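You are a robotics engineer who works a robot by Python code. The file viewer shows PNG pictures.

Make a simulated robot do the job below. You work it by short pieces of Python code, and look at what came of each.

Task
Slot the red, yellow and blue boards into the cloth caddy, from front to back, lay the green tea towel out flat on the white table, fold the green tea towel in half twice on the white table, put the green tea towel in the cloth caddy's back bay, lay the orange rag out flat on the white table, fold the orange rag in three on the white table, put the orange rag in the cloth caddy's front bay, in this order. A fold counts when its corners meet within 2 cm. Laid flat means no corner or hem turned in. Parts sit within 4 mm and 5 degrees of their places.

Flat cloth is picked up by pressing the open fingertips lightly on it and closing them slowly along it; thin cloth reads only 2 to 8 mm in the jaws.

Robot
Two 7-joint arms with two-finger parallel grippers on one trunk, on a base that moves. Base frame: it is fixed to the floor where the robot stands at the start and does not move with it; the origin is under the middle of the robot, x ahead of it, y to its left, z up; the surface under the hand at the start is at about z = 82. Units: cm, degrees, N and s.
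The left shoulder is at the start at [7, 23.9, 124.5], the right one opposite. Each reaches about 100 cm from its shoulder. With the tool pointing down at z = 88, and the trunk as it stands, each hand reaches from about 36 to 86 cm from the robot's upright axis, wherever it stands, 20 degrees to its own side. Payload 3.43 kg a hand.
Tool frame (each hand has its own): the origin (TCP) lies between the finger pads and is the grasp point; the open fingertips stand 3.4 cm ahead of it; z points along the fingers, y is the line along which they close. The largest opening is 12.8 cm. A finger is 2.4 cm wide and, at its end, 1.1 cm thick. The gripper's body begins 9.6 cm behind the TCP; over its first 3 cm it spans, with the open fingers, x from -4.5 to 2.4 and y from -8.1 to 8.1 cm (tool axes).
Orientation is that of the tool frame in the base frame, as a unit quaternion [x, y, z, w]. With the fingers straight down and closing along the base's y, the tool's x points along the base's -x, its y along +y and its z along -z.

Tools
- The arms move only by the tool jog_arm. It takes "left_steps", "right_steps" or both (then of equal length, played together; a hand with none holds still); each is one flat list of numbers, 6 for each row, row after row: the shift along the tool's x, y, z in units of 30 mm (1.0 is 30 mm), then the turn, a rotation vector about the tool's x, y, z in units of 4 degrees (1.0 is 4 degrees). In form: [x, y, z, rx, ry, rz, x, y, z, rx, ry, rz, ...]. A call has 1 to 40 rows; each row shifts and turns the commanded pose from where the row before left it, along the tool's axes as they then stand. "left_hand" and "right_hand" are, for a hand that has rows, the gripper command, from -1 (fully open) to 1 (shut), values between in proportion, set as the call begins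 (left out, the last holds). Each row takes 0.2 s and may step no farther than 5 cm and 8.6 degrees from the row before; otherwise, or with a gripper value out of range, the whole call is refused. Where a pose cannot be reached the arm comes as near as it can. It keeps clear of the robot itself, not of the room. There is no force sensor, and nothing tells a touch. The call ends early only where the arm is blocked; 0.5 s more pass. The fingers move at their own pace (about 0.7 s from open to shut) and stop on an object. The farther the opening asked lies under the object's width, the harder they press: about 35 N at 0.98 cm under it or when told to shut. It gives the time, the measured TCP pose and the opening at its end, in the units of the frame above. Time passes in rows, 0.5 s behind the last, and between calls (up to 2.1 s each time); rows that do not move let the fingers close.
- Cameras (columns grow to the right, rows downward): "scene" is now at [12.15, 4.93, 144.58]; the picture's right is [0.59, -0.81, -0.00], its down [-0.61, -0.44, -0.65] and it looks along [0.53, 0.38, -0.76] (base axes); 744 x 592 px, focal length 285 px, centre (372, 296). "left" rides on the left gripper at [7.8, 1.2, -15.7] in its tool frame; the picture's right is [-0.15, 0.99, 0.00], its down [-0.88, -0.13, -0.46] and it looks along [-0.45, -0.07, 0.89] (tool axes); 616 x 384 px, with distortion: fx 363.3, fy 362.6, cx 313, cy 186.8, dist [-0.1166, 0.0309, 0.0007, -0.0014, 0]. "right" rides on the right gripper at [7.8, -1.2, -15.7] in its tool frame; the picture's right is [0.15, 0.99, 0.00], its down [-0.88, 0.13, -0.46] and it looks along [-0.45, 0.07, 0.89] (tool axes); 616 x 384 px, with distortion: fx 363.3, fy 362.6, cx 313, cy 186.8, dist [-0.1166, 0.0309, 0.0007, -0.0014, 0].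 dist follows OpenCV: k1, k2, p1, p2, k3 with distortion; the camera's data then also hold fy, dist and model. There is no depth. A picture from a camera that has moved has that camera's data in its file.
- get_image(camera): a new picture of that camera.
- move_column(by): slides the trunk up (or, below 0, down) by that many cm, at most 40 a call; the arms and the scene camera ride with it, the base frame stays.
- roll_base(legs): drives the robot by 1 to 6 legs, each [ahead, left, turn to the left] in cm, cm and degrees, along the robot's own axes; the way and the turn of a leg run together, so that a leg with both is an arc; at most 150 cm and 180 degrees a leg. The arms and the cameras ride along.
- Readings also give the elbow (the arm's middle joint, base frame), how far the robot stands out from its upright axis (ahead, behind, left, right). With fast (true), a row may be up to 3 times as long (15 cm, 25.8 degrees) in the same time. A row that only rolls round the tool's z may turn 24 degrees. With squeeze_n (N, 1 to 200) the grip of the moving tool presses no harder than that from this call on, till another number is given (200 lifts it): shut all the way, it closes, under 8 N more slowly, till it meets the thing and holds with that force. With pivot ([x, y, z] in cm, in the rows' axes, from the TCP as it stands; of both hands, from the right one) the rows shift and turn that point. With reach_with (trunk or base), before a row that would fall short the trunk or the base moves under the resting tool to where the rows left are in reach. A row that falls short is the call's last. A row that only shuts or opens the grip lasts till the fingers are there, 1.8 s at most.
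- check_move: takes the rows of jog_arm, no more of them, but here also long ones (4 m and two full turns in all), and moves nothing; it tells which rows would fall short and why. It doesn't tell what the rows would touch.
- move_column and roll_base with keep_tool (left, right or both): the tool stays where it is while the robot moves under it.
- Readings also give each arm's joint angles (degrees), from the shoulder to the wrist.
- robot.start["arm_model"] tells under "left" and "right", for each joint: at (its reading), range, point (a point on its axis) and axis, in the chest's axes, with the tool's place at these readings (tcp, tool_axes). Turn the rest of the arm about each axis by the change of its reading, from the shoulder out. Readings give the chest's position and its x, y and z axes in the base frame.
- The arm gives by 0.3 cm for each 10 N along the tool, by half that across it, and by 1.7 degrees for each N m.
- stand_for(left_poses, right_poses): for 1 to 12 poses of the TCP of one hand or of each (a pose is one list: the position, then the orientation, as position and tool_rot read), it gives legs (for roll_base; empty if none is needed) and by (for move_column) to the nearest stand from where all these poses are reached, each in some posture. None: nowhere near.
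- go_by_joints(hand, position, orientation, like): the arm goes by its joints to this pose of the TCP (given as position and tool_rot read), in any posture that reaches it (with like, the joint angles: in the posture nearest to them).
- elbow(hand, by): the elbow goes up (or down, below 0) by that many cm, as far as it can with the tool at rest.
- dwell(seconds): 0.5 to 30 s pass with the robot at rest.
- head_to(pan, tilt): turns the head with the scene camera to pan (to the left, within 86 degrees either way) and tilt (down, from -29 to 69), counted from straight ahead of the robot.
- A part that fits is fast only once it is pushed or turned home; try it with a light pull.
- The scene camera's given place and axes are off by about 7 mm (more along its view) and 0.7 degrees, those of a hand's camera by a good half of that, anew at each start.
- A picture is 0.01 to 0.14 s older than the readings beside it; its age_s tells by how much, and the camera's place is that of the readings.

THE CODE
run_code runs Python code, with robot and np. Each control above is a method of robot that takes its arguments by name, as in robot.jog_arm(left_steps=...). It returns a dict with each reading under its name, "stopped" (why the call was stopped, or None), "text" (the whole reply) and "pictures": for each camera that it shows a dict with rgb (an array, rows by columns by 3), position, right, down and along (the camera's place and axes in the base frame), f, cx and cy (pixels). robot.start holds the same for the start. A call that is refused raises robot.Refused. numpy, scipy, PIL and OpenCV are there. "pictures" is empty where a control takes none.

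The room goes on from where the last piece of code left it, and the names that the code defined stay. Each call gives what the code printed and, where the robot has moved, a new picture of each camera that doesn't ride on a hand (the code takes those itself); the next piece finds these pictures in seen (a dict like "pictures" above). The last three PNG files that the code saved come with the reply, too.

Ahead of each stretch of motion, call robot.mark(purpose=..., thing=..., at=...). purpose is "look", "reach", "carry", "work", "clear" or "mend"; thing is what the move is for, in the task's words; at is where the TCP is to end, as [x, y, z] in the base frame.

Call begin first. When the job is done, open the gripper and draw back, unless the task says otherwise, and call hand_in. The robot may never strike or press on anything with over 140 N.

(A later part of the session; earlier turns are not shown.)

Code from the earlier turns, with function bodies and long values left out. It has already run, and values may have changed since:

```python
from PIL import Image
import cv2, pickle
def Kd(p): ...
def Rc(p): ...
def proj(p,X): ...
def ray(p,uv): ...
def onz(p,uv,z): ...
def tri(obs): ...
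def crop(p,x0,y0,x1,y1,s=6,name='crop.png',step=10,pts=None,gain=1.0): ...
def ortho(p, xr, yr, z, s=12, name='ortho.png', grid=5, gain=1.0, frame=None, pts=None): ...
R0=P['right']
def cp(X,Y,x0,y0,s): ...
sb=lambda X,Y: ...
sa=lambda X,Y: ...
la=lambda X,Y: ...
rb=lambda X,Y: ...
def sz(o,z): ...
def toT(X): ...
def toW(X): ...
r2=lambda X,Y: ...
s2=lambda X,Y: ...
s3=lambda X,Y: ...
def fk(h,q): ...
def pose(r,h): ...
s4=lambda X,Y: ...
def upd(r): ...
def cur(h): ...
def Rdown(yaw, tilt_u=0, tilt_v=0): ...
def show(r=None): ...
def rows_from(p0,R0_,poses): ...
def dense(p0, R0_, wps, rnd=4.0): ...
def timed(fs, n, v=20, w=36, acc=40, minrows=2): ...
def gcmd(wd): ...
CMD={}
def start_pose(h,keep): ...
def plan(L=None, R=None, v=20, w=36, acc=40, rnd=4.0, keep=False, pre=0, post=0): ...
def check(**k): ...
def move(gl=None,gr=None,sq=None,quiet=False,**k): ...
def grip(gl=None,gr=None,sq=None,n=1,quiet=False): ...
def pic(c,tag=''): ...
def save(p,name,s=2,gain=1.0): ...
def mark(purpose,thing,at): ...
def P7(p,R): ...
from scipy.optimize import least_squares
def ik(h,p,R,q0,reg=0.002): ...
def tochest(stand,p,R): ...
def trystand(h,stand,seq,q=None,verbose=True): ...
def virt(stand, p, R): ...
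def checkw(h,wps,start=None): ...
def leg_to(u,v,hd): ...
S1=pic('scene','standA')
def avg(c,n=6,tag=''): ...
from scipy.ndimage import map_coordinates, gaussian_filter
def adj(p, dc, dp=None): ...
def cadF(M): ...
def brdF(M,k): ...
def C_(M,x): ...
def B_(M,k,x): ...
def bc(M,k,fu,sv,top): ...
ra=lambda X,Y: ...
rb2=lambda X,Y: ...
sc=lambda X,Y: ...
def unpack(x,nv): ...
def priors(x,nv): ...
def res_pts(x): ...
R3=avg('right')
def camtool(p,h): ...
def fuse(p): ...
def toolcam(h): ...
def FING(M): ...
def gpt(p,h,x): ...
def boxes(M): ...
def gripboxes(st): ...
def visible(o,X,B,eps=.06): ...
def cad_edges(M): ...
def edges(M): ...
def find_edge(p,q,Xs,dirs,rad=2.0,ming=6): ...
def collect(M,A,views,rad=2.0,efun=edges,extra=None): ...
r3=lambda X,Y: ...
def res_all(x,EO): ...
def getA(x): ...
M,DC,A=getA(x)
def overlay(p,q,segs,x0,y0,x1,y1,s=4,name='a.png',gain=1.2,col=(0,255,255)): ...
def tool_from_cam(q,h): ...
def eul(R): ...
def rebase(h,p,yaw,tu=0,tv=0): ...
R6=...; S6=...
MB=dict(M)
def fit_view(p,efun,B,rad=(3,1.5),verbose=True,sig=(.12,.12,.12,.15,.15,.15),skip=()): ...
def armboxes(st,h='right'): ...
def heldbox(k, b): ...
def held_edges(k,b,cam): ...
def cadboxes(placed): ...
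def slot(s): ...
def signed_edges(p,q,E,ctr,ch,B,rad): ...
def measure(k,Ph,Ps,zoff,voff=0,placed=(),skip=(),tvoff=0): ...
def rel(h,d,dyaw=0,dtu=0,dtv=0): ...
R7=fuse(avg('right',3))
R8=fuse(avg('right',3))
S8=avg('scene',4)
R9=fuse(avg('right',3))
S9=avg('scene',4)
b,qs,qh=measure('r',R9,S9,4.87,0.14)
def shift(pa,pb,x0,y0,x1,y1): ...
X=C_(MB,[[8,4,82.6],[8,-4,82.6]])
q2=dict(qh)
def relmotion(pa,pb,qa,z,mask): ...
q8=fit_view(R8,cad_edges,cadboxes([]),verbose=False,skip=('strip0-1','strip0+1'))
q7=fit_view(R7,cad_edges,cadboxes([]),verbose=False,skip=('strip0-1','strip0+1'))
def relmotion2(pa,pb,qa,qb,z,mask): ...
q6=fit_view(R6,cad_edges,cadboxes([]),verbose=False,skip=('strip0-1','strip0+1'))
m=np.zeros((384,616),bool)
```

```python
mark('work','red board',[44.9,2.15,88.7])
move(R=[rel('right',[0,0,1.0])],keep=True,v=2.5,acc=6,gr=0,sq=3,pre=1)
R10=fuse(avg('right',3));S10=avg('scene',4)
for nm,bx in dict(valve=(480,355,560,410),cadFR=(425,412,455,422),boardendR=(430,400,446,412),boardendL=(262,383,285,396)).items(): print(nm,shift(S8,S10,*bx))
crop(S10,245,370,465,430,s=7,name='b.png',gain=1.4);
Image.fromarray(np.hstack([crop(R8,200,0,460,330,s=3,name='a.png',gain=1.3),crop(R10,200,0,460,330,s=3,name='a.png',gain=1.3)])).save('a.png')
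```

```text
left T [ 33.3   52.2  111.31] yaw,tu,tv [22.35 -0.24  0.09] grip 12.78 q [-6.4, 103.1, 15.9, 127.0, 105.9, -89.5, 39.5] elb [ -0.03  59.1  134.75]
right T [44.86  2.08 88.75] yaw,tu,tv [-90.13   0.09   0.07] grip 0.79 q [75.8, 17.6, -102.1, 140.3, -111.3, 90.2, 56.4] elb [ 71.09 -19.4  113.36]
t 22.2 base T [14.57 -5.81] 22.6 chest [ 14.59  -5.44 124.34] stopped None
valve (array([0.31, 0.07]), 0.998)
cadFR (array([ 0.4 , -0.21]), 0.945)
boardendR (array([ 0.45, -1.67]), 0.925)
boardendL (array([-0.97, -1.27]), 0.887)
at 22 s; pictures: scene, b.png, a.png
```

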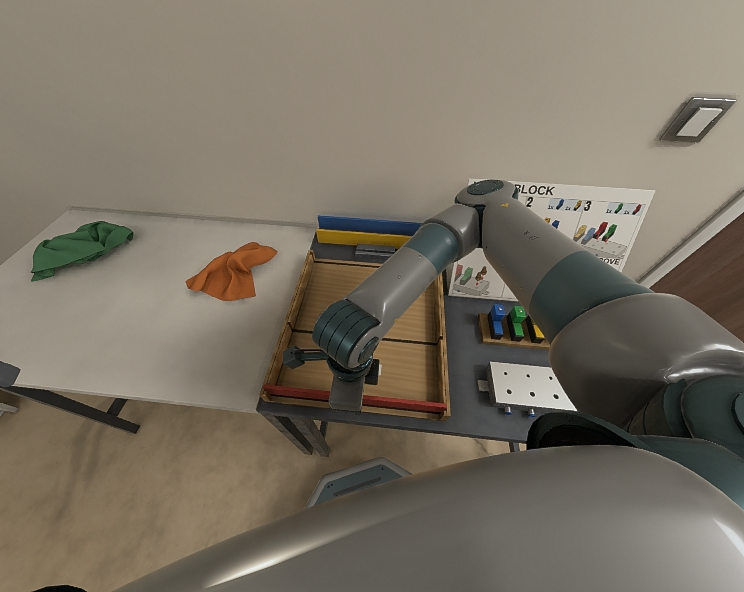

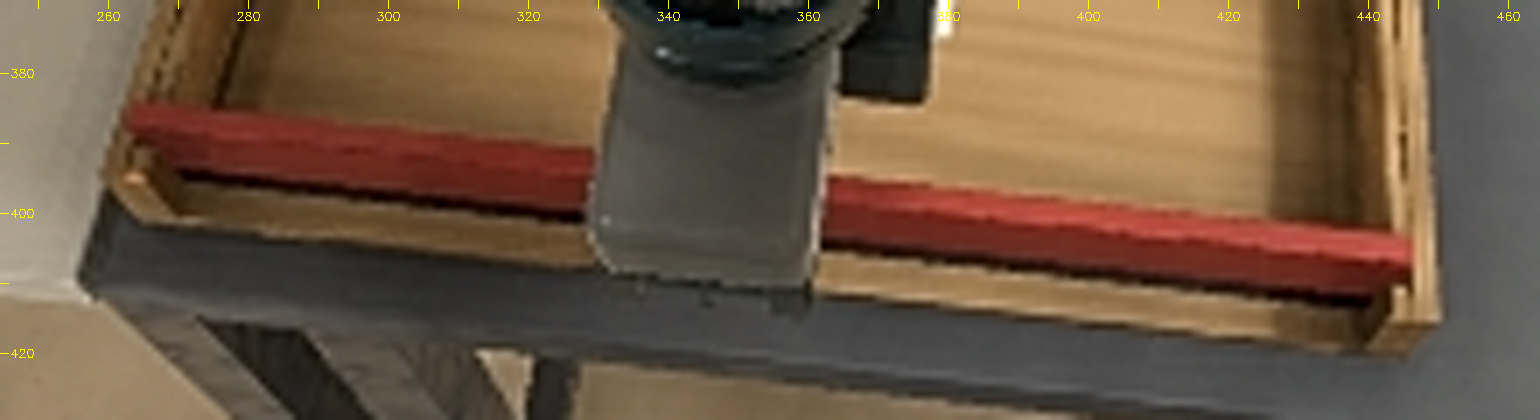

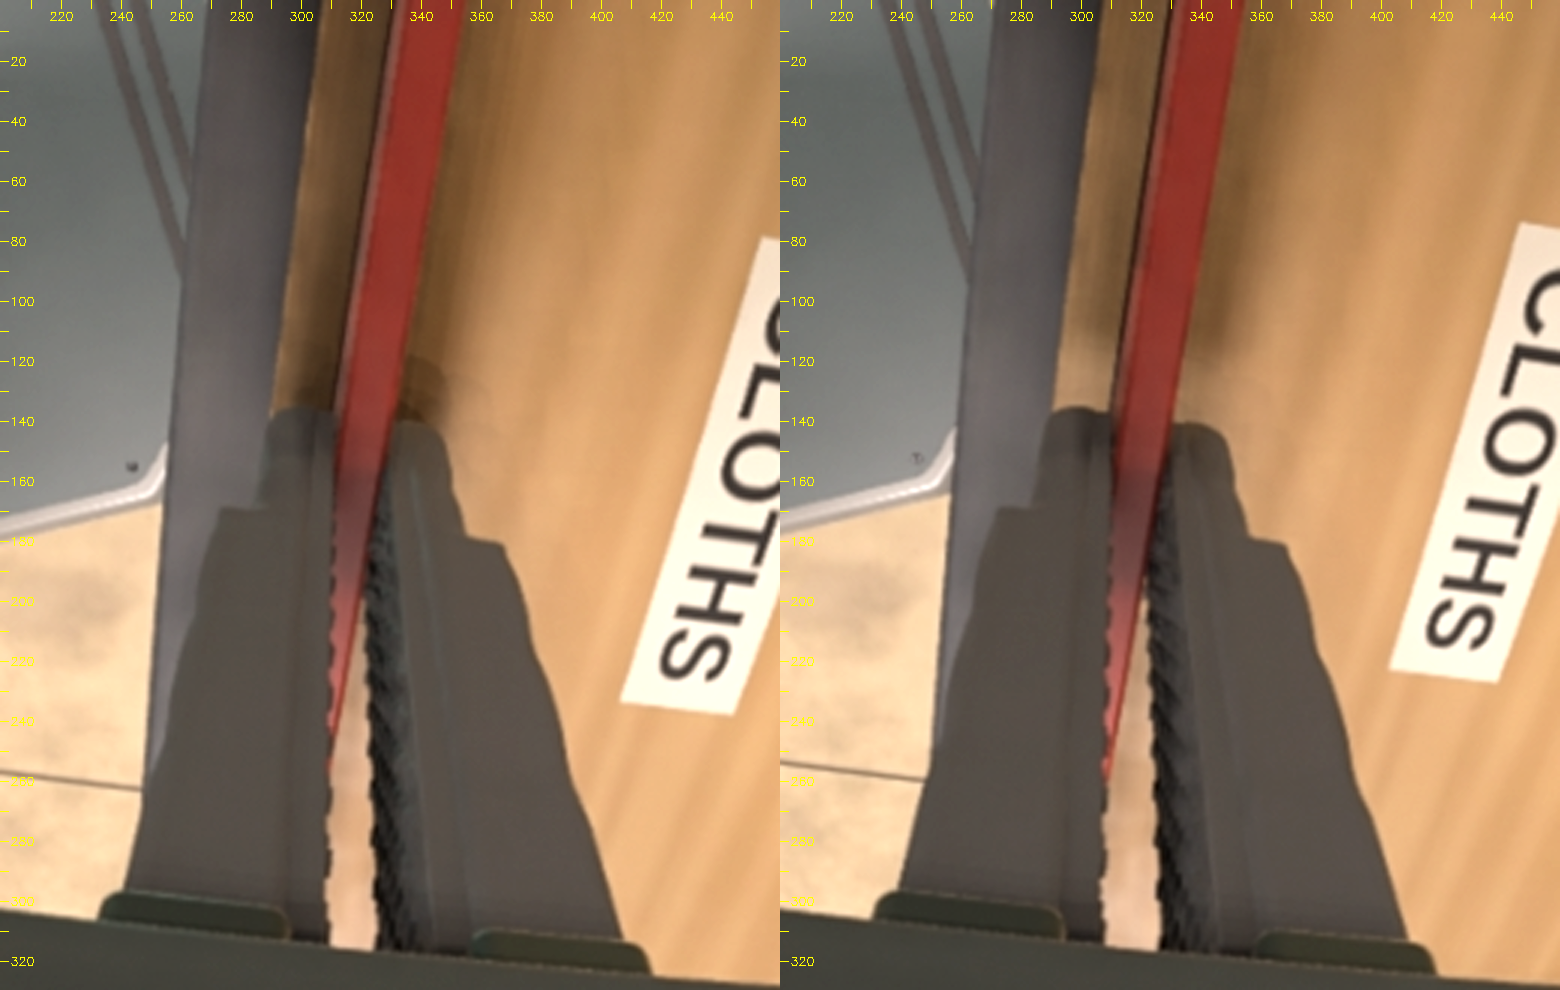

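```python
mark('mend','red board',[44.9,2.15,91.2])
move(R=[rel('right',[-.03,0,2.45])],keep=True,v=5,acc=12,gr=0,sq=200,pre=1,quiet=True)
mark('work','red board',[44.9,2.15,87.4])
move(R=[rel('right',[0,0,-1.3])],keep=True,v=2.5,acc=6)
R11=fuse(avg('right',3));S11=avg('scene',4)
b,qs,qh=measure('r',R11,S11,4.87,0.14)
crop(S11,245,370,465,430,s=7,name='b.png',gain=1.4);
```

```text
left T [ 33.3   52.2  111.31] yaw,tu,tv [22.35 -0.24  0.09] grip 12.78 q [-6.4, 103.0, 15.9, 127.0, 105.9, -89.5, 39.5] elb [  0.08  58.78 134.41]
right T [44.88  1.99 89.94] yaw,tu,tv [-90.29   0.32  -0.03] grip 0.69 q [76.5, 17.7, -100.6, 141.2, -110.0, 90.9, 57.1] elb [ 71.29 -19.37 114.2 ]
t 25.6 base T [14.57 -5.81] 22.6 chest [ 14.6   -5.63 124.34] stopped None
scene dp [-0.01 -0.01  0.01  0.01 -0.01 -0.04] strip0-1:-0.02/0.12(24) strip0+1:0.02/0.16(24) back:0.05/0.09(2) wall-1:-0.02/0.14(20) wall+1:0.03/0.08(9)
right dp [ 0.05 -0.03  0.14 -0.07  0.09  0.04] strip0-1:0.08/0.09(7) strip1-1:0.09/0.10(25) strip1+1:-0.04/0.07(24) labv-1:0.03/0.04(3) labv+1:-0.02/0.02(3) lu0:-0.01/0.05(9) lu1:-0.12/0.07(9)
tool from cam [44.95  2.06 89.78] [-90.26   0.31  -0.13]
prior [44.97  2.22 84.91 -0.26  0.31 -0.13]
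   scene top+ 26 -0.38/0.57;   scene bot- 16 -0.34/0.53;   scene end-1 3 0.64/0.52;   scene end+1 4 0.00/0.09;   right top+ 7 -0.80/0.12;   right bot- 8 -0.67/0.16;
board [44.85  2.24 84.92 -0.36  0.32  0.51] sd [0.02 0.05 0.08 0.11 0.19 0.26]
at 26 s; pictures: scene, b.png
```

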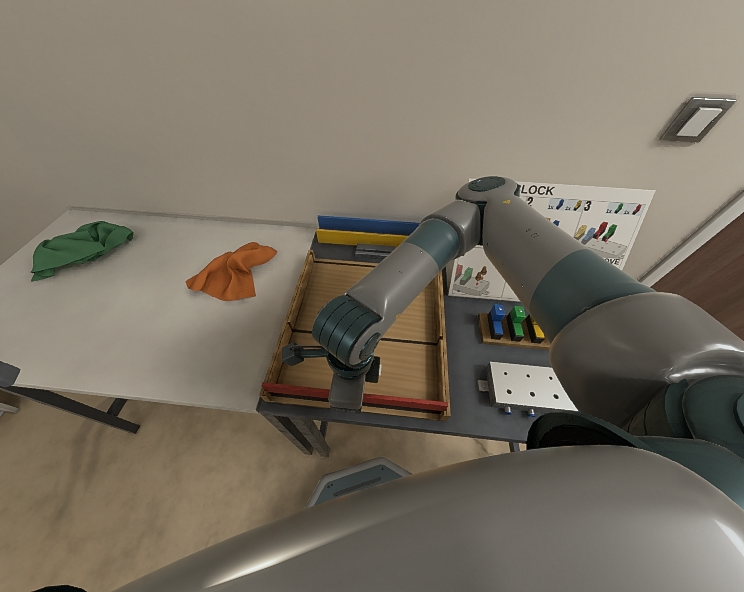

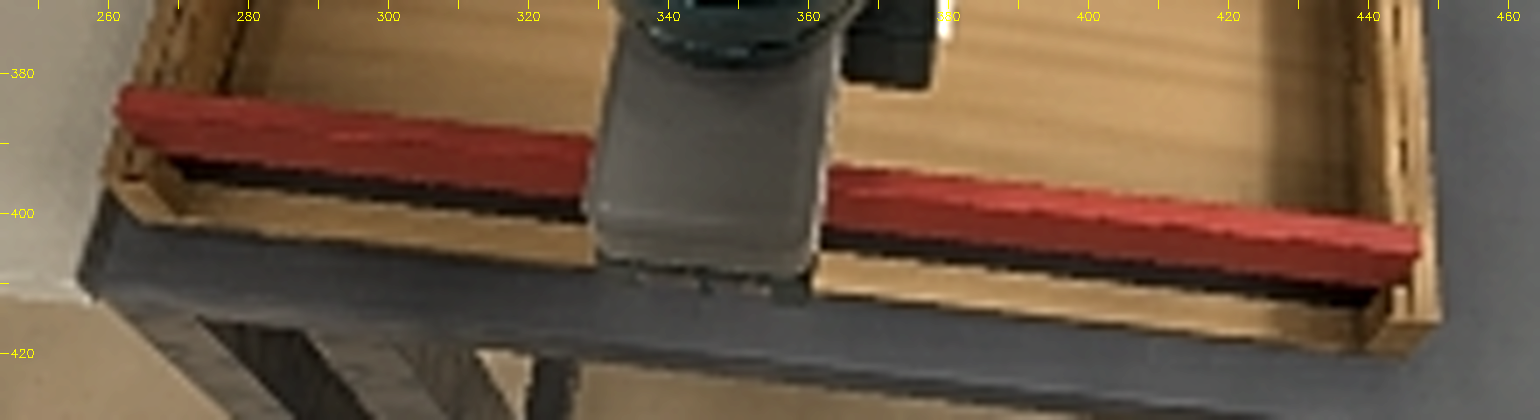

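```python
move(R=[rel('right',[0,0,-2.33-1.2],0.15,-0.15)],keep=True,v=3,acc=6,post=1)
R12=fuse(avg('right',3));S12=avg('scene',4)
q12=fit_view(R12,cad_edges,cadboxes([]),verbose=False,skip=('strip0-1','strip0+1'))
print('8->12',relmotion2(R8,R12,q8,q12,82.6,m))
for nm,bx in dict(valve=(480,355,560,410),cadFR=(425,412,455,422),boardendR=(430,400,446,412),boardendL=(262,383,285,396)).items(): print(nm,shift(S8,S12,*bx))
crop(S12,245,370,465,430,s=7,name='b.png',gain=1.4);
Image.fromarray(np.hstack([crop(R8,200,0,460,330,s=3,name='a.png',gain=1.3),crop(R12,200,0,460,330,s=3,name='a.png',gain=1.3)])).save('a.png')
```

```text
left T [ 33.14  52.24 111.41] yaw,tu,tv [22.35 -0.23 -0.03] grip 12.78 q [-6.8, 103.2, 15.9, 126.9, 105.8, -89.1, 39.5] elb [ -0.01  58.89 134.5 ]
right T [44.9   2.12 87.61] yaw,tu,tv [-90.13  -0.07   0.09] grip 0.7 q [74.5, 18.0, -103.3, 139.3, -113.3, 89.6, 55.4] elb [ 70.5  -19.77 113.03]
t 27.7 base T [14.57 -5.81] 22.6 chest [ 14.32  -5.7  124.46] stopped None
8->12 (array([ 0.01, -0.07, -0.02]), array([-0.05, -0.04,  0.05]), np.float64(0.6534044013805672))
valve (array([-0.35, -0.5 ]), 0.997)
cadFR (array([-0.4 , -0.56]), 0.976)
boardendR (array([-0.5, -0.5]), 0.981)
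boardendL (array([-0.09, -0.34]), 0.979)
at 28 s; pictures: scene, b.png, a.png
```

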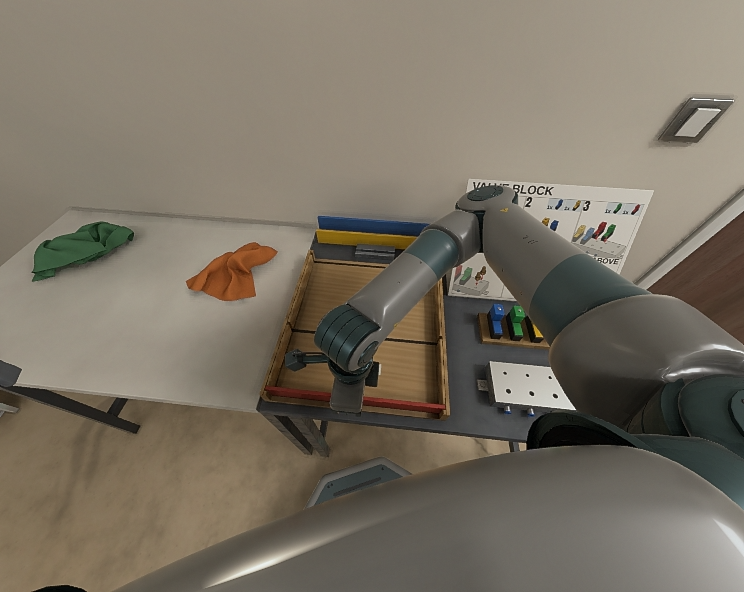

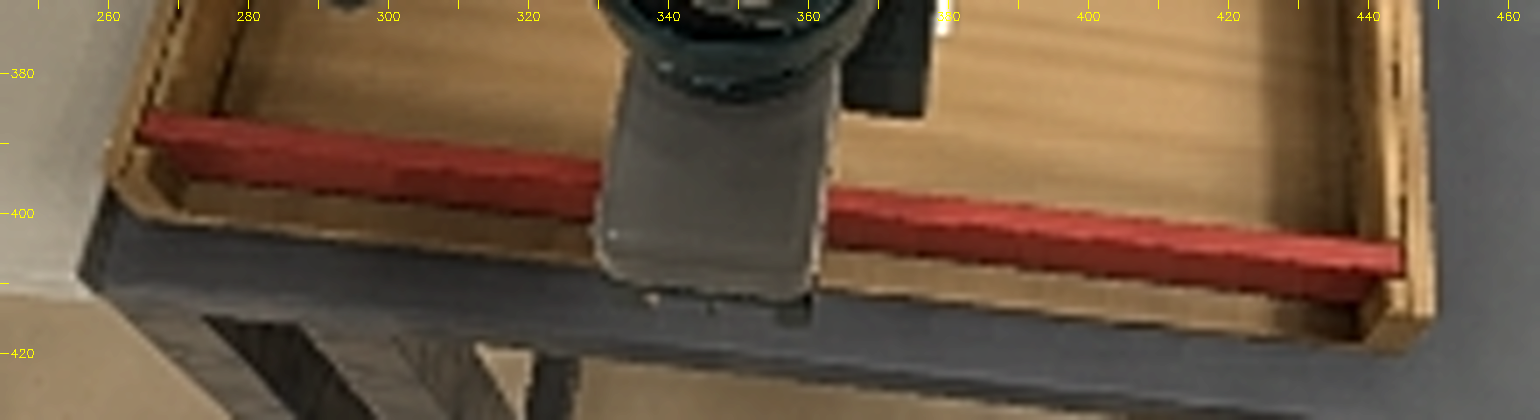

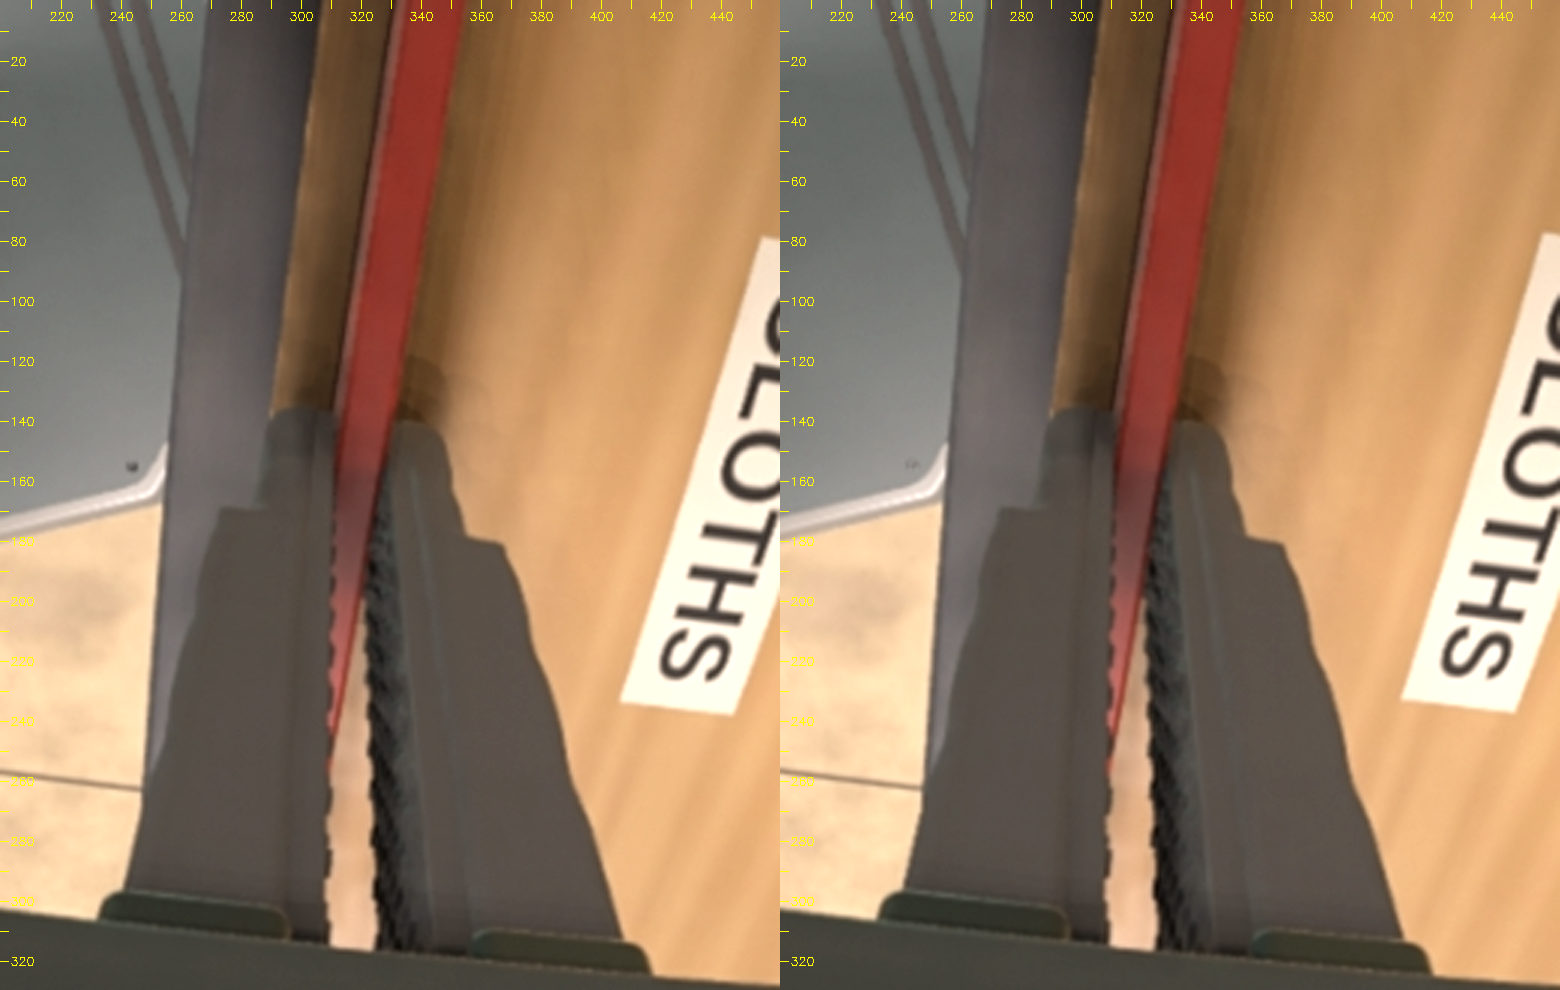

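```python
move(R=[rel('right',[0,0,1.1])],keep=True,v=3,acc=8,quiet=True)
move(R=[rel('right',[0,0,0.9])],keep=True,v=2,acc=6,gr=0,sq=2,pre=4)
R13=fuse(avg('right',3));S13=avg('scene',4)
for nm,bx in dict(valve=(480,355,560,410),cadFR=(425,412,455,422),boardendR=(430,400,446,412),boardendL=(262,383,285,396)).items(): print(nm,shift(S8,S13,*bx))
crop(S13,245,370,465,430,s=7,name='b.png',gain=1.4);
Image.fromarray(np.hstack([crop(R8,200,0,460,330,s=3,name='a.png',gain=1.3),crop(R13,200,0,460,330,s=3,name='a.png',gain=1.3)])).save('a.png')
```

```text
left T [ 33.26  52.11 111.26] yaw,tu,tv [22.35 -0.13  0.1 ] grip 12.78 q [-6.4, 103.1, 15.9, 127.0, 105.9, -89.4, 39.5] elb [ -0.13  59.07 134.59]
right T [44.96  2.06 88.29] yaw,tu,tv [-90.04  -0.16   0.01] grip 0.8 q [75.2, 17.6, -102.3, 139.9, -111.9, 90.4, 56.2] elb [ 70.82 -19.5  112.94]
t 30.8 base T [14.57 -5.81] 22.6 chest [ 14.54  -5.63 124.45] stopped None
valve (array([0.19, 0.09]), 0.999)
cadFR (array([0.17, 0.01]), 0.977)
boardendR (array([ 0.49, -0.85]), 0.953)
boardendL (array([-0.47, -0.6 ]), 0.934)
at 31 s; pictures: scene, b.png, a.png
```

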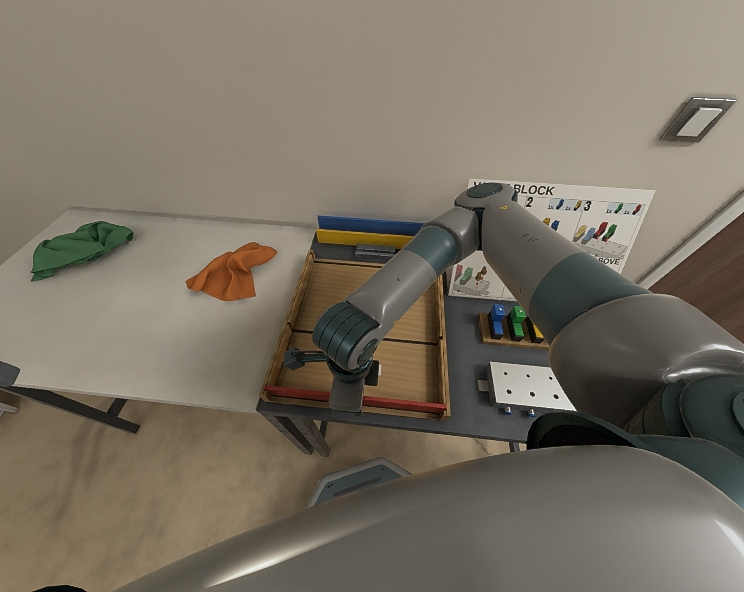

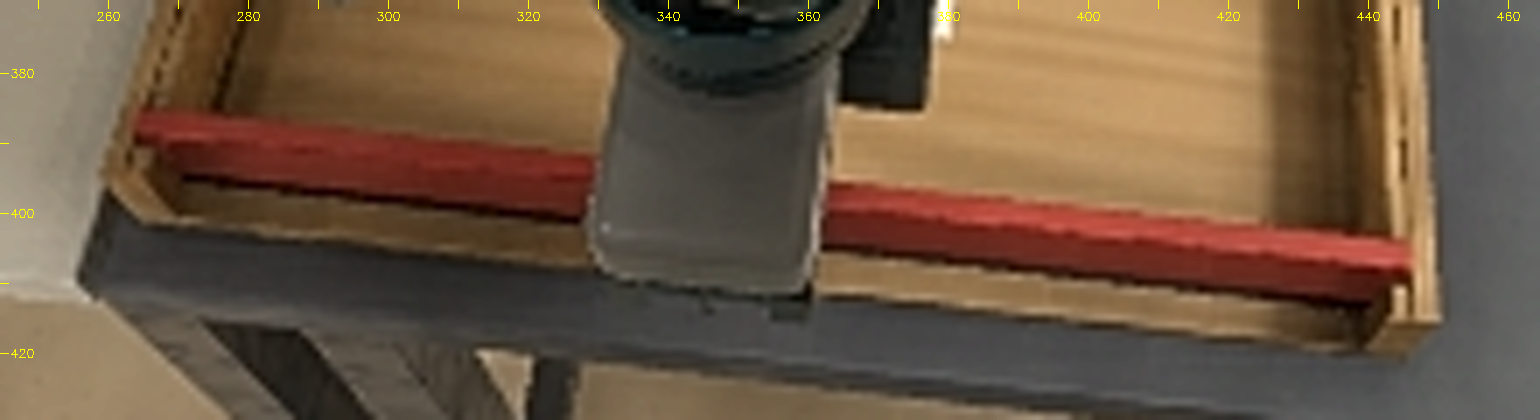

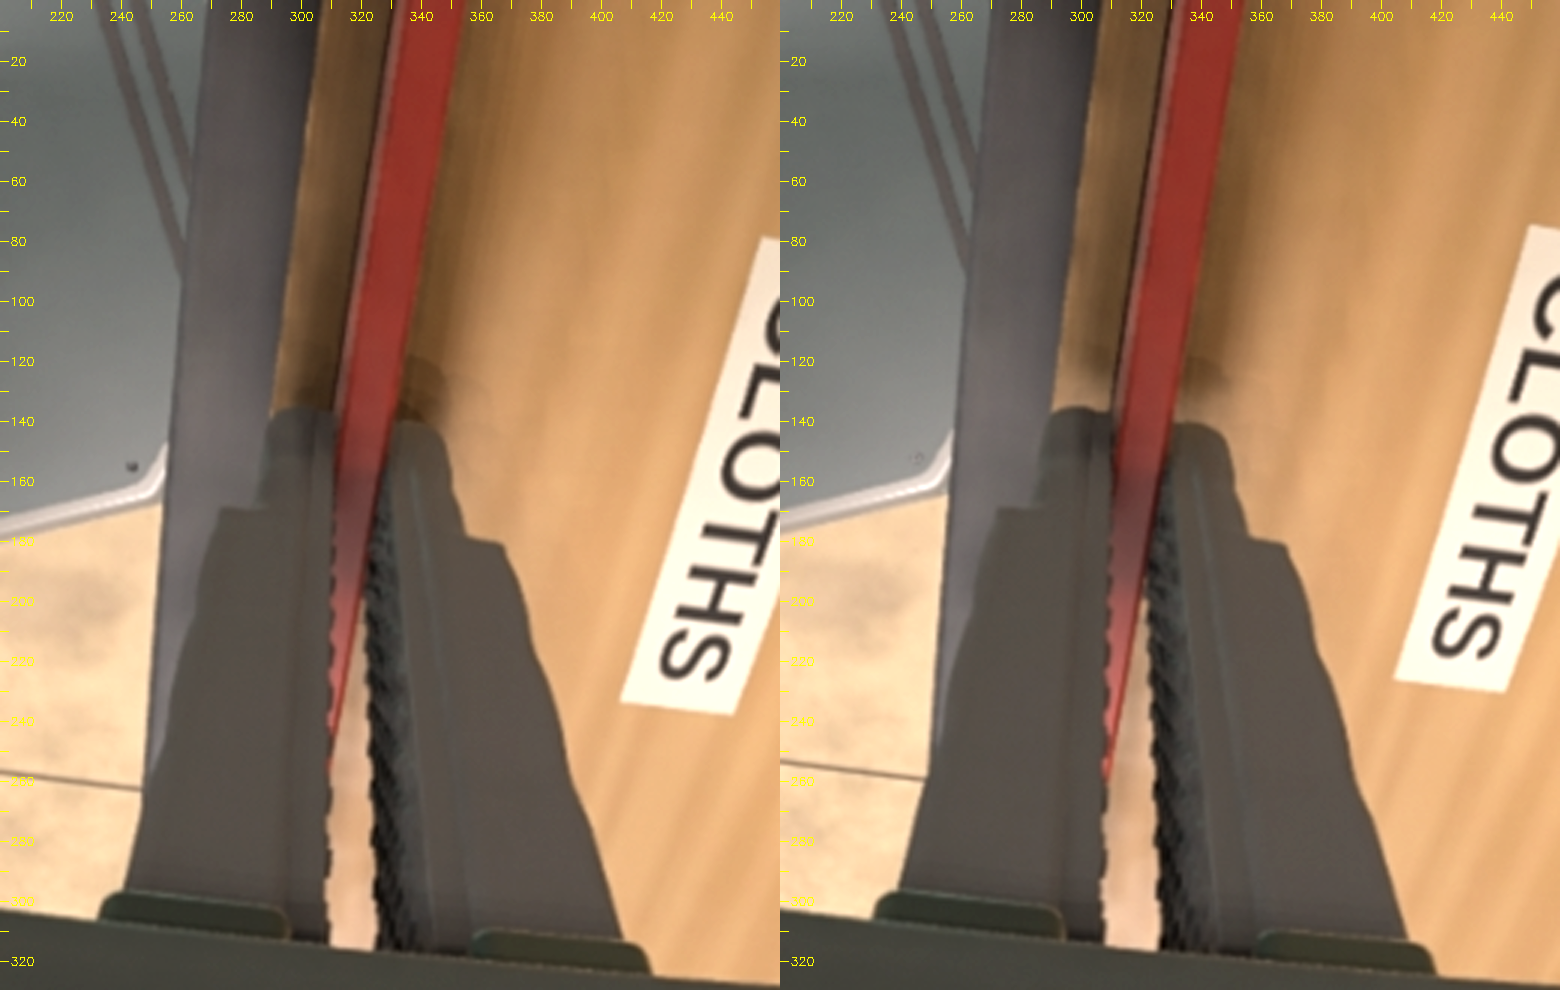

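```python
mark('work','red board',[44.9,2.15,87.5])
move(R=[rel('right',[0,0,-1.4])],keep=True,v=3,acc=8,gr=0,sq=200,pre=1,quiet=True)
mark('clear','red board',[44.9,2.15,93])
p,Rr=CMD['right']
move(R=[rel('right',[0,0,.6])],keep=True,v=6,acc=20,gr=1.6,post=1,quiet=True)
rebase('right',[44.94,2.08,87.5],-90.1,0,0)
mark('reach','yellow board',[93.96,2.06,94])
Rr=Rdown(-90.03)
W=[([44.94,2.08,94.0],Rr),([93.9,2.06,95.3],Rr)]
c=check(R=W,keep=True,rnd=3.5)
if 'every row' in c['text']:
    move(R=W,keep=True,rnd=3.5,v=22,acc=35)
    R14=fuse(avg('right',4));S14=avg('scene',4)
    save(R14,'a.png',2.2,1.3); crop(S14,245,350,465,430,s=7,name='b.png',gain=1.4)
```

```text
17 rows: every row is in reach
left T [ 33.27  52.1  111.24] yaw,tu,tv [22.35 -0.24  0.09] grip 12.78 q [-6.1, 102.6, 15.6, 127.2, 105.5, -89.7, 39.6] elb [ -0.03  59.04 134.35]
right T [93.69  1.75 95.57] yaw,tu,tv [-90.13  -0.15   0.18] grip 1.62 q [86.3, 26.1, -91.2, 61.6, -91.7, 85.9, -32.1] elb [ 72.85 -25.02 121.92]
t 36.7 base T [14.57 -5.81] 22.6 chest [ 14.8   -5.53 124.51] stopped None
at 37 s; pictures: scene, a.png, b.png
```

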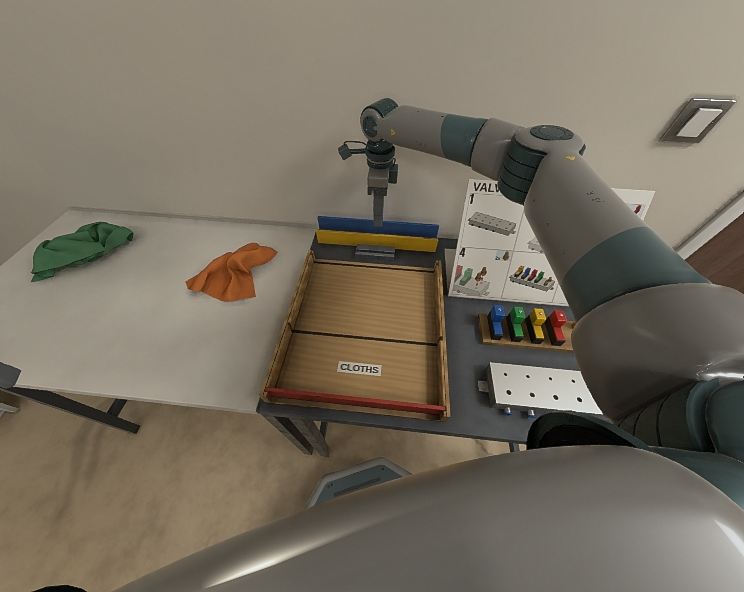

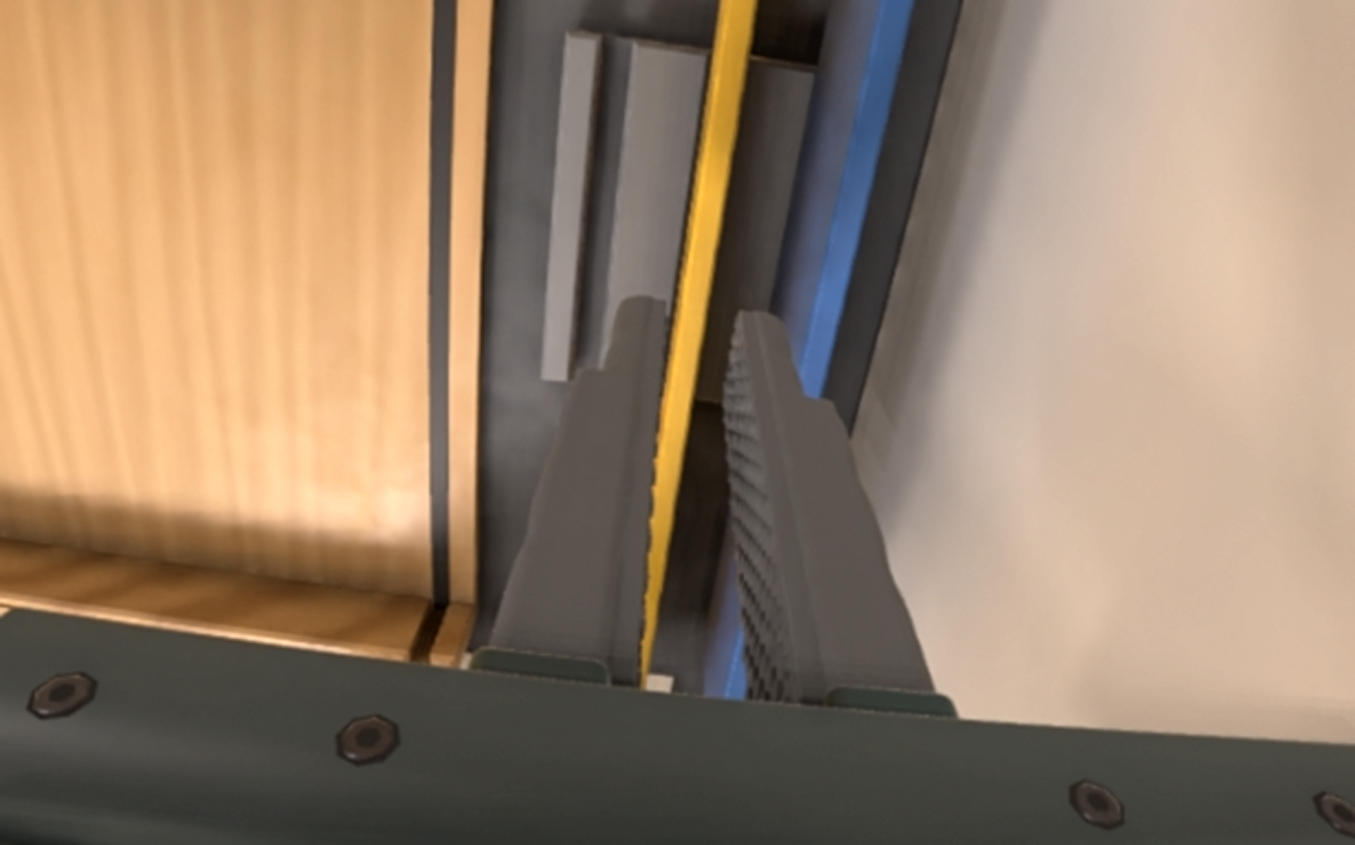

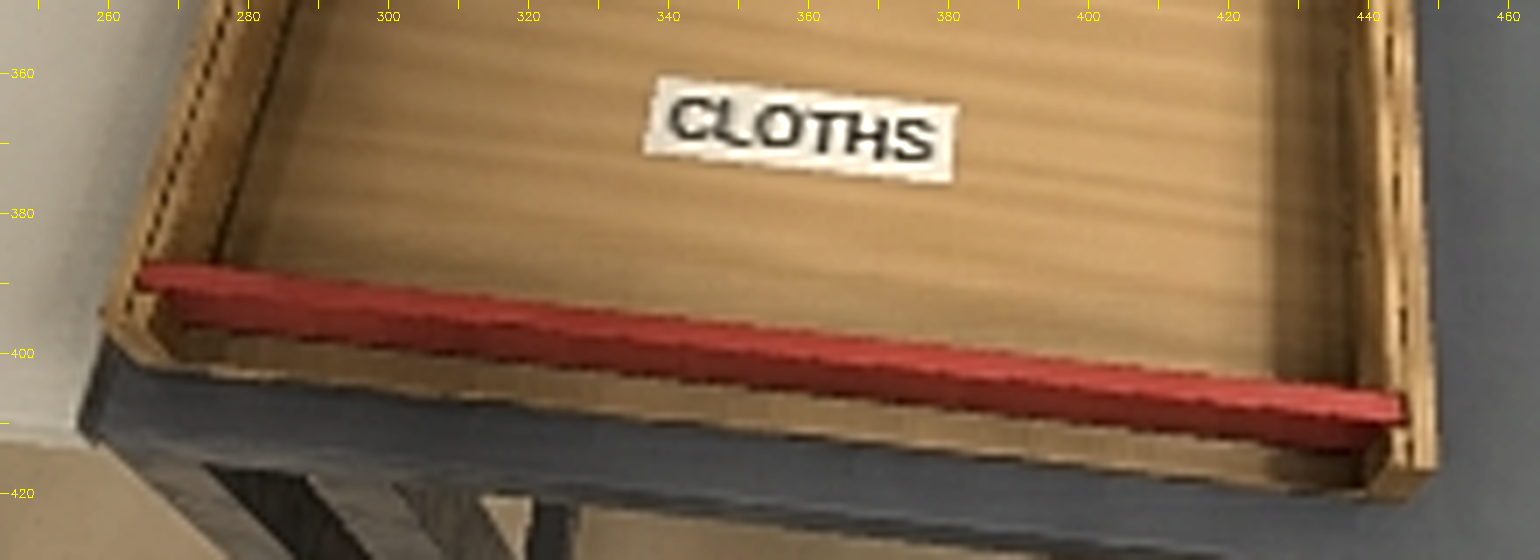

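```python
MB.update(ku0=89.0,kv0=-3.9,kv1=8.1,kz=83.7)
RK=toT(onz(A[5],[(309.5,31.5),(290.3,181.3),(380,45),(325,186)],83.7)); print(RK)
def rack_edges(M,ks='yb'):
    E=cad_edges(M); E0=edges(M)
    for k in ks:
        for g in('+1','-1'): E[k+'top'+g]=E0[k+'top'+g]
    E['rackR']=toW([[89.15,RK[1][1],83.7],[89.85,RK[1][1],83.7]]); E['rackF']=toW([[RK[1][0],-3.4,83.7],[RK[0][0],7.6,83.7]])
    E['rackL']=toW([[91.5,RK[2][1],83.7],[93.1,RK[2][1],83.7]])
    return E
Bx=boxes(MB); 
q=fit_view(R3,lambda M:rack_edges(M,'yb'),Bx[:14],rad=(3,1.5)); a,R=tool_from_cam(q,'right'); print(toT(a),eul(R))
q14=fit_view(R14,lambda M:rack_edges(M,'yb'),Bx[:11]+Bx[12:14],rad=(4,1.5)); a,R=tool_from_cam(q14,'right'); print(toT(a),eul(R))
print(toT(onz(q14,[(567/2.2-.5,36/2.2-.5),(541/2.2-.5,378/2.2-.5)],83.7)))
im=np.hstack([crop(R3,420,0,560,250,s=5,name='a.png',gain=1.7),crop(R14,370,0,510,250,s=5,name='a.png',gain=1.7)]);Image.fromarray(im).save('a.png')
```

```text
[[88.98  8.12 83.7 ]
 [89.07 -3.75 83.7 ]
 [94.05  8.   83.7 ]
 [92.   -3.75 83.7 ]]
right dp [ 0.    0.   -0.06 -0.01  0.15 -0.08] strip1+1:-0.02/0.09(4) strip2-1:0.18/0.12(12) strip2+1:-0.17/0.05(10) back:-0.03/0.10(9) ytop+1:0.20/0.09(10) ytop-1:-0.33/0.15(13) btop+1:0.24/0.09(13) btop-1:-0.25/0.06(12) rackR:-0.04/0.06(2) rackF:0.75/0.27(7) rackL:0.02/0.03(3)
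[90.3   2.51 96.27] [-89.77  -0.25   0.1 ]
right dp [ 0.2  -0.01 -0.08 -0.05  0.17 -0.01] strip2-1:0.24/0.16(24) strip2+1:-0.13/0.10(23) back:-0.17/0.14(19) ytop+1:-0.06/0.21(22) ytop-1:1.40/0.75(5) btop+1:0.30/0.16(9) btop-1:-0.41/0.29(8) rackF:0.10/0.29(10) rackL:-0.03/0.12(3)
[93.93  1.81 95.67] [-90.01  -0.22  -0.03]
[[89.04  8.   83.7 ]
 [89.02 -3.75 83.7 ]]
at 37 s; pictures: a.png
```

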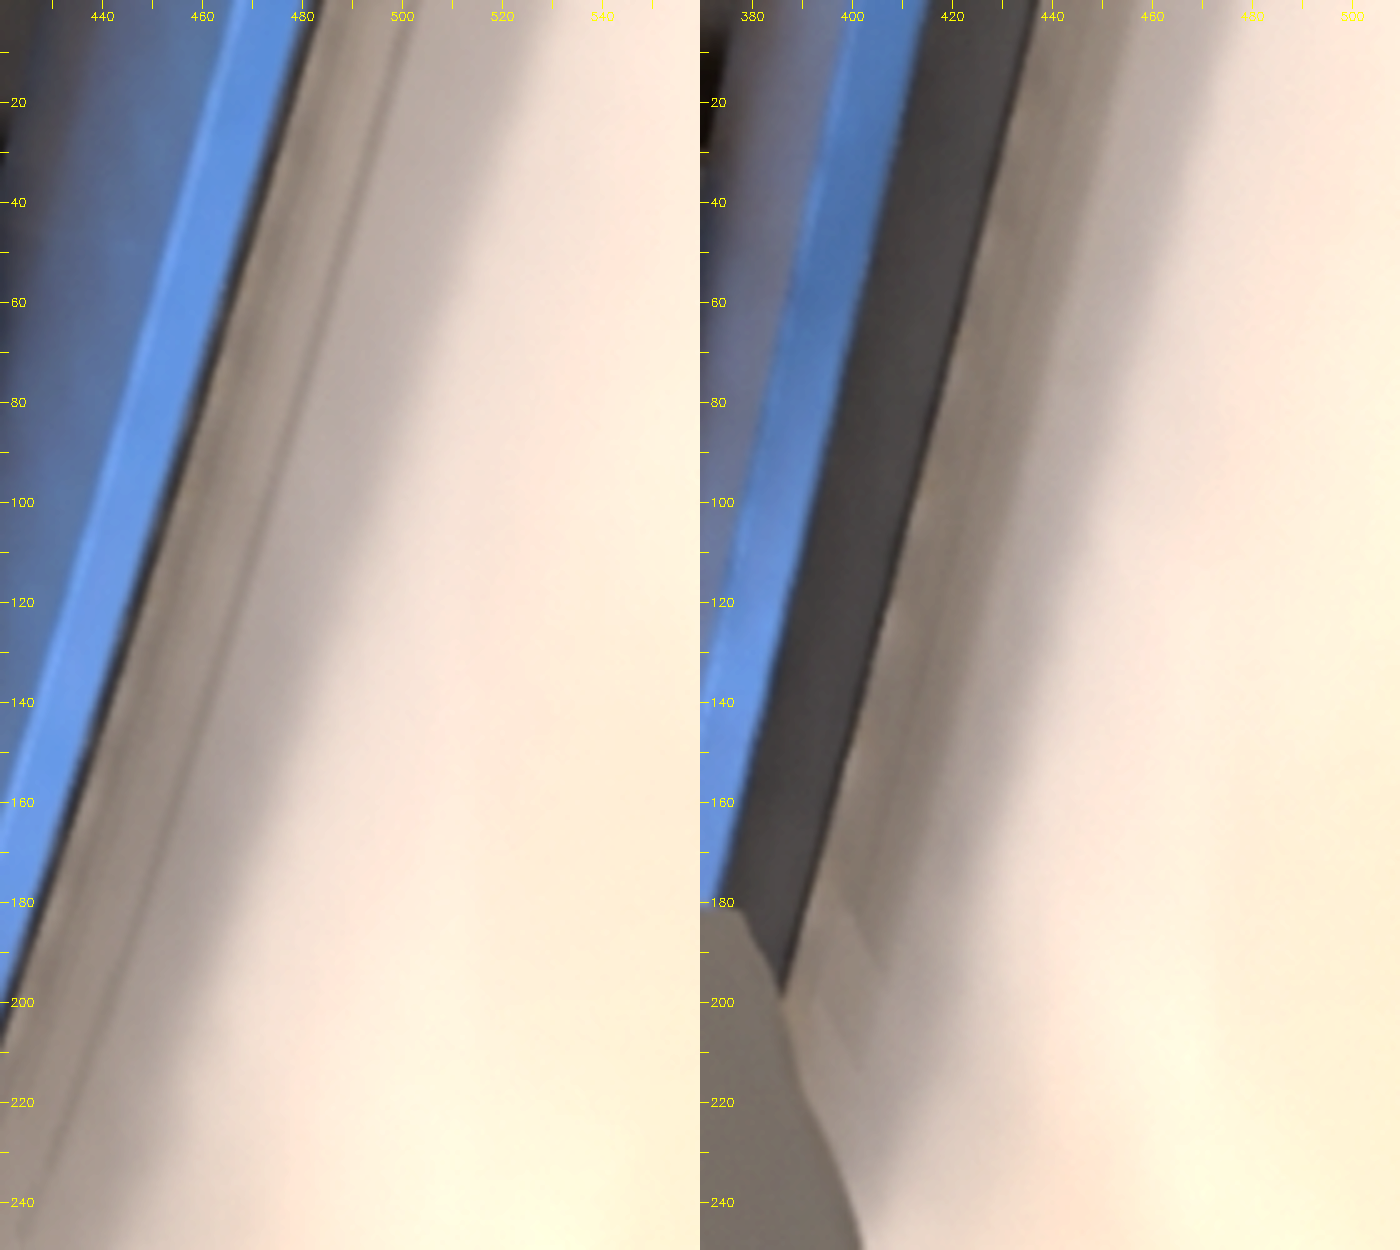

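```python
q0=A[2]
print('door',toT(onz(q0,[cp(85,198,0,150,5),cp(385,191,0,150,5),cp(905,177,0,150,5)],0)))
crop(R0,165,170,215,220,s=18,name='a.png',gain=1.2,step=5)
crop(R0,0,170,50,220,s=18,name='b.png',gain=1.2,step=5)
crop(S1,590,85,744,400,s=4,name='c.png',gain=1.3);
```

```text
door [[ 102.92 -177.35    0.  ]
 [ 103.   -147.85    0.  ]
 [ 102.91 -100.76    0.  ]]
at 37 s; pictures: a.png, b.png, c.png
```

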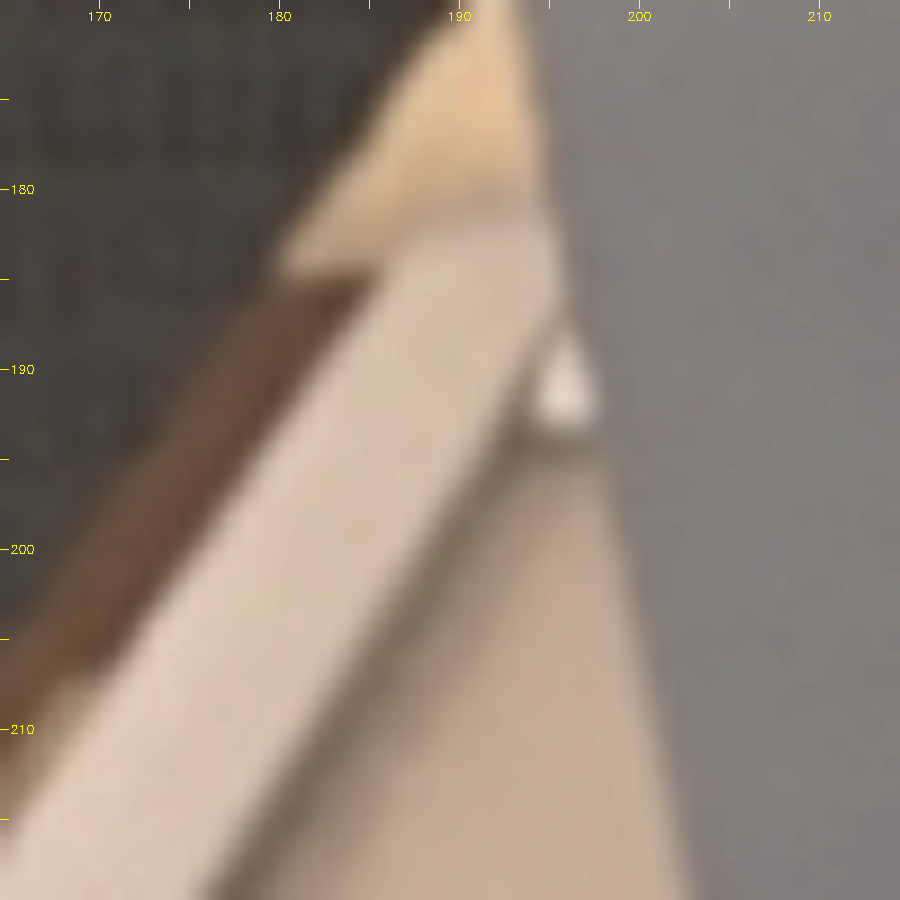

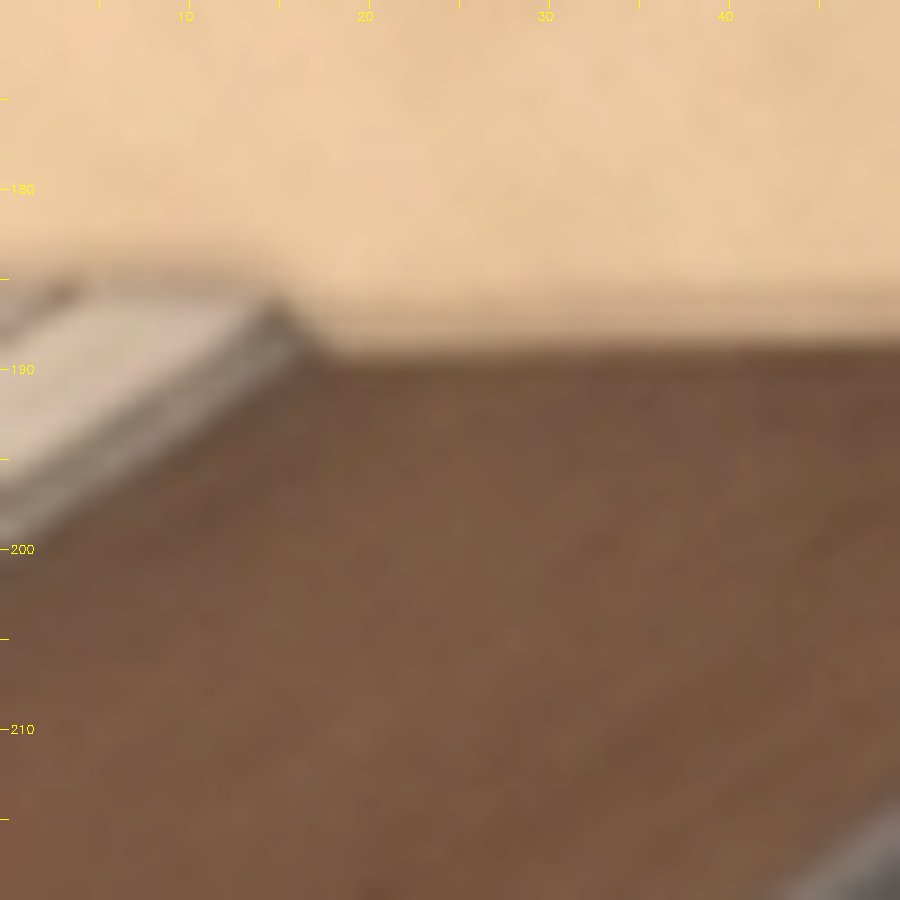

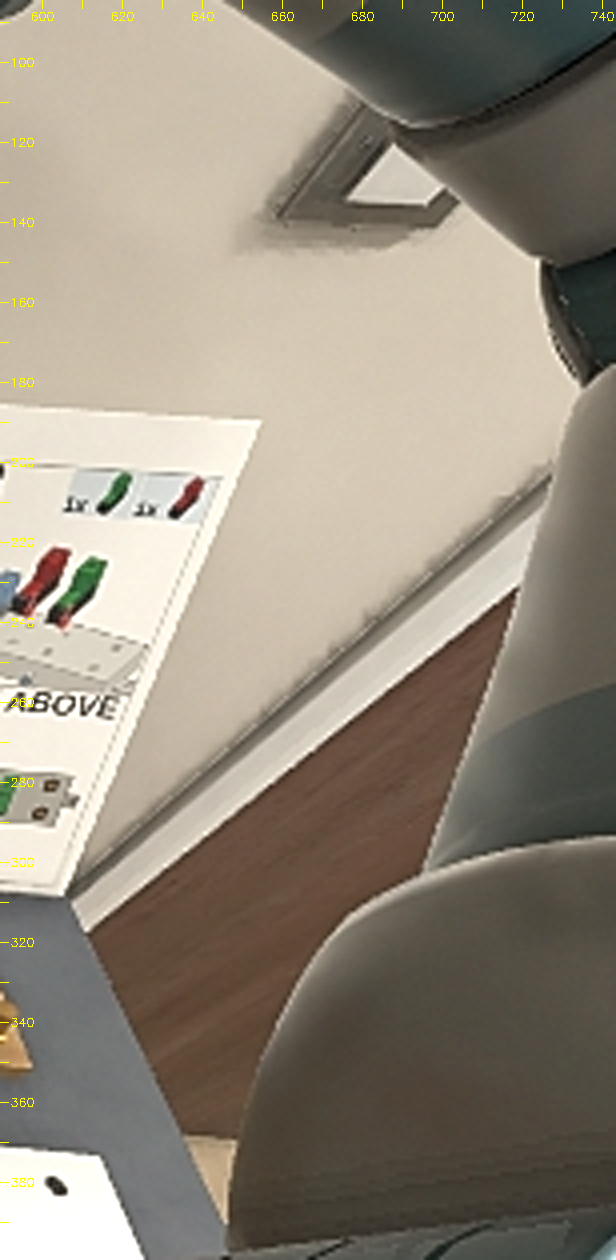

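```python
rebase('right',[93.9,1.81,95.62],-90.04,-0.2,0.05)
Rr=Rdown(-90.03)
mark('reach','yellow board',[93.98,2.1,88.6])
move(R=[([94.02,2.12,92],Rr),([94.02,2.12,88.6],Rr)],keep=True,v=10,acc=20,rnd=1.5,quiet=True)
grip(gr=0)
R15=fuse(avg('right',3))
q15=fit_view(R15,lambda M:rack_edges(M,'b'),Bx[:11]+Bx[12:14],rad=(4,1.5)); a,R=tool_from_cam(q15,'right'); print('grasp',toT(a),eul(R)); GY=toT(a)
crop(R15,150,0,520,330,s=3,name='a.png',gain=1.3);
```

```text
left T [ 33.26  52.11 111.24] yaw,tu,tv [22.35 -0.24  0.09] grip 12.78 q [-6.2, 102.7, 15.7, 127.2, 105.5, -89.6, 39.6] elb [ -0.03  58.98 134.43]
right T [93.93  2.18 88.61] yaw,tu,tv [-90.05   0.15  -0.18] grip 0.71 q [80.9, 24.1, -92.1, 57.5, -94.0, 80.3, -33.8] elb [ 72.08 -23.66 118.08]
t 39.0 base T [14.57 -5.81] 22.6 chest [ 14.75  -5.52 124.51] stopped None
right dp [-0.01 -0.03 -0.09 -0.06  0.33  0.07] strip2-1:0.38/0.13(19) strip2+1:-0.22/0.12(19) back:-0.17/0.12(19) btop+1:0.19/0.10(9) btop-1:-0.36/0.35(8) rackR:-0.03/0.07(3) rackF:0.18/0.34(11) rackL:0.01/0.05(3)
grasp [94.04  2.32 88.65] [-89.98   0.11  -0.49]
at 39 s; pictures: scene, a.png
```

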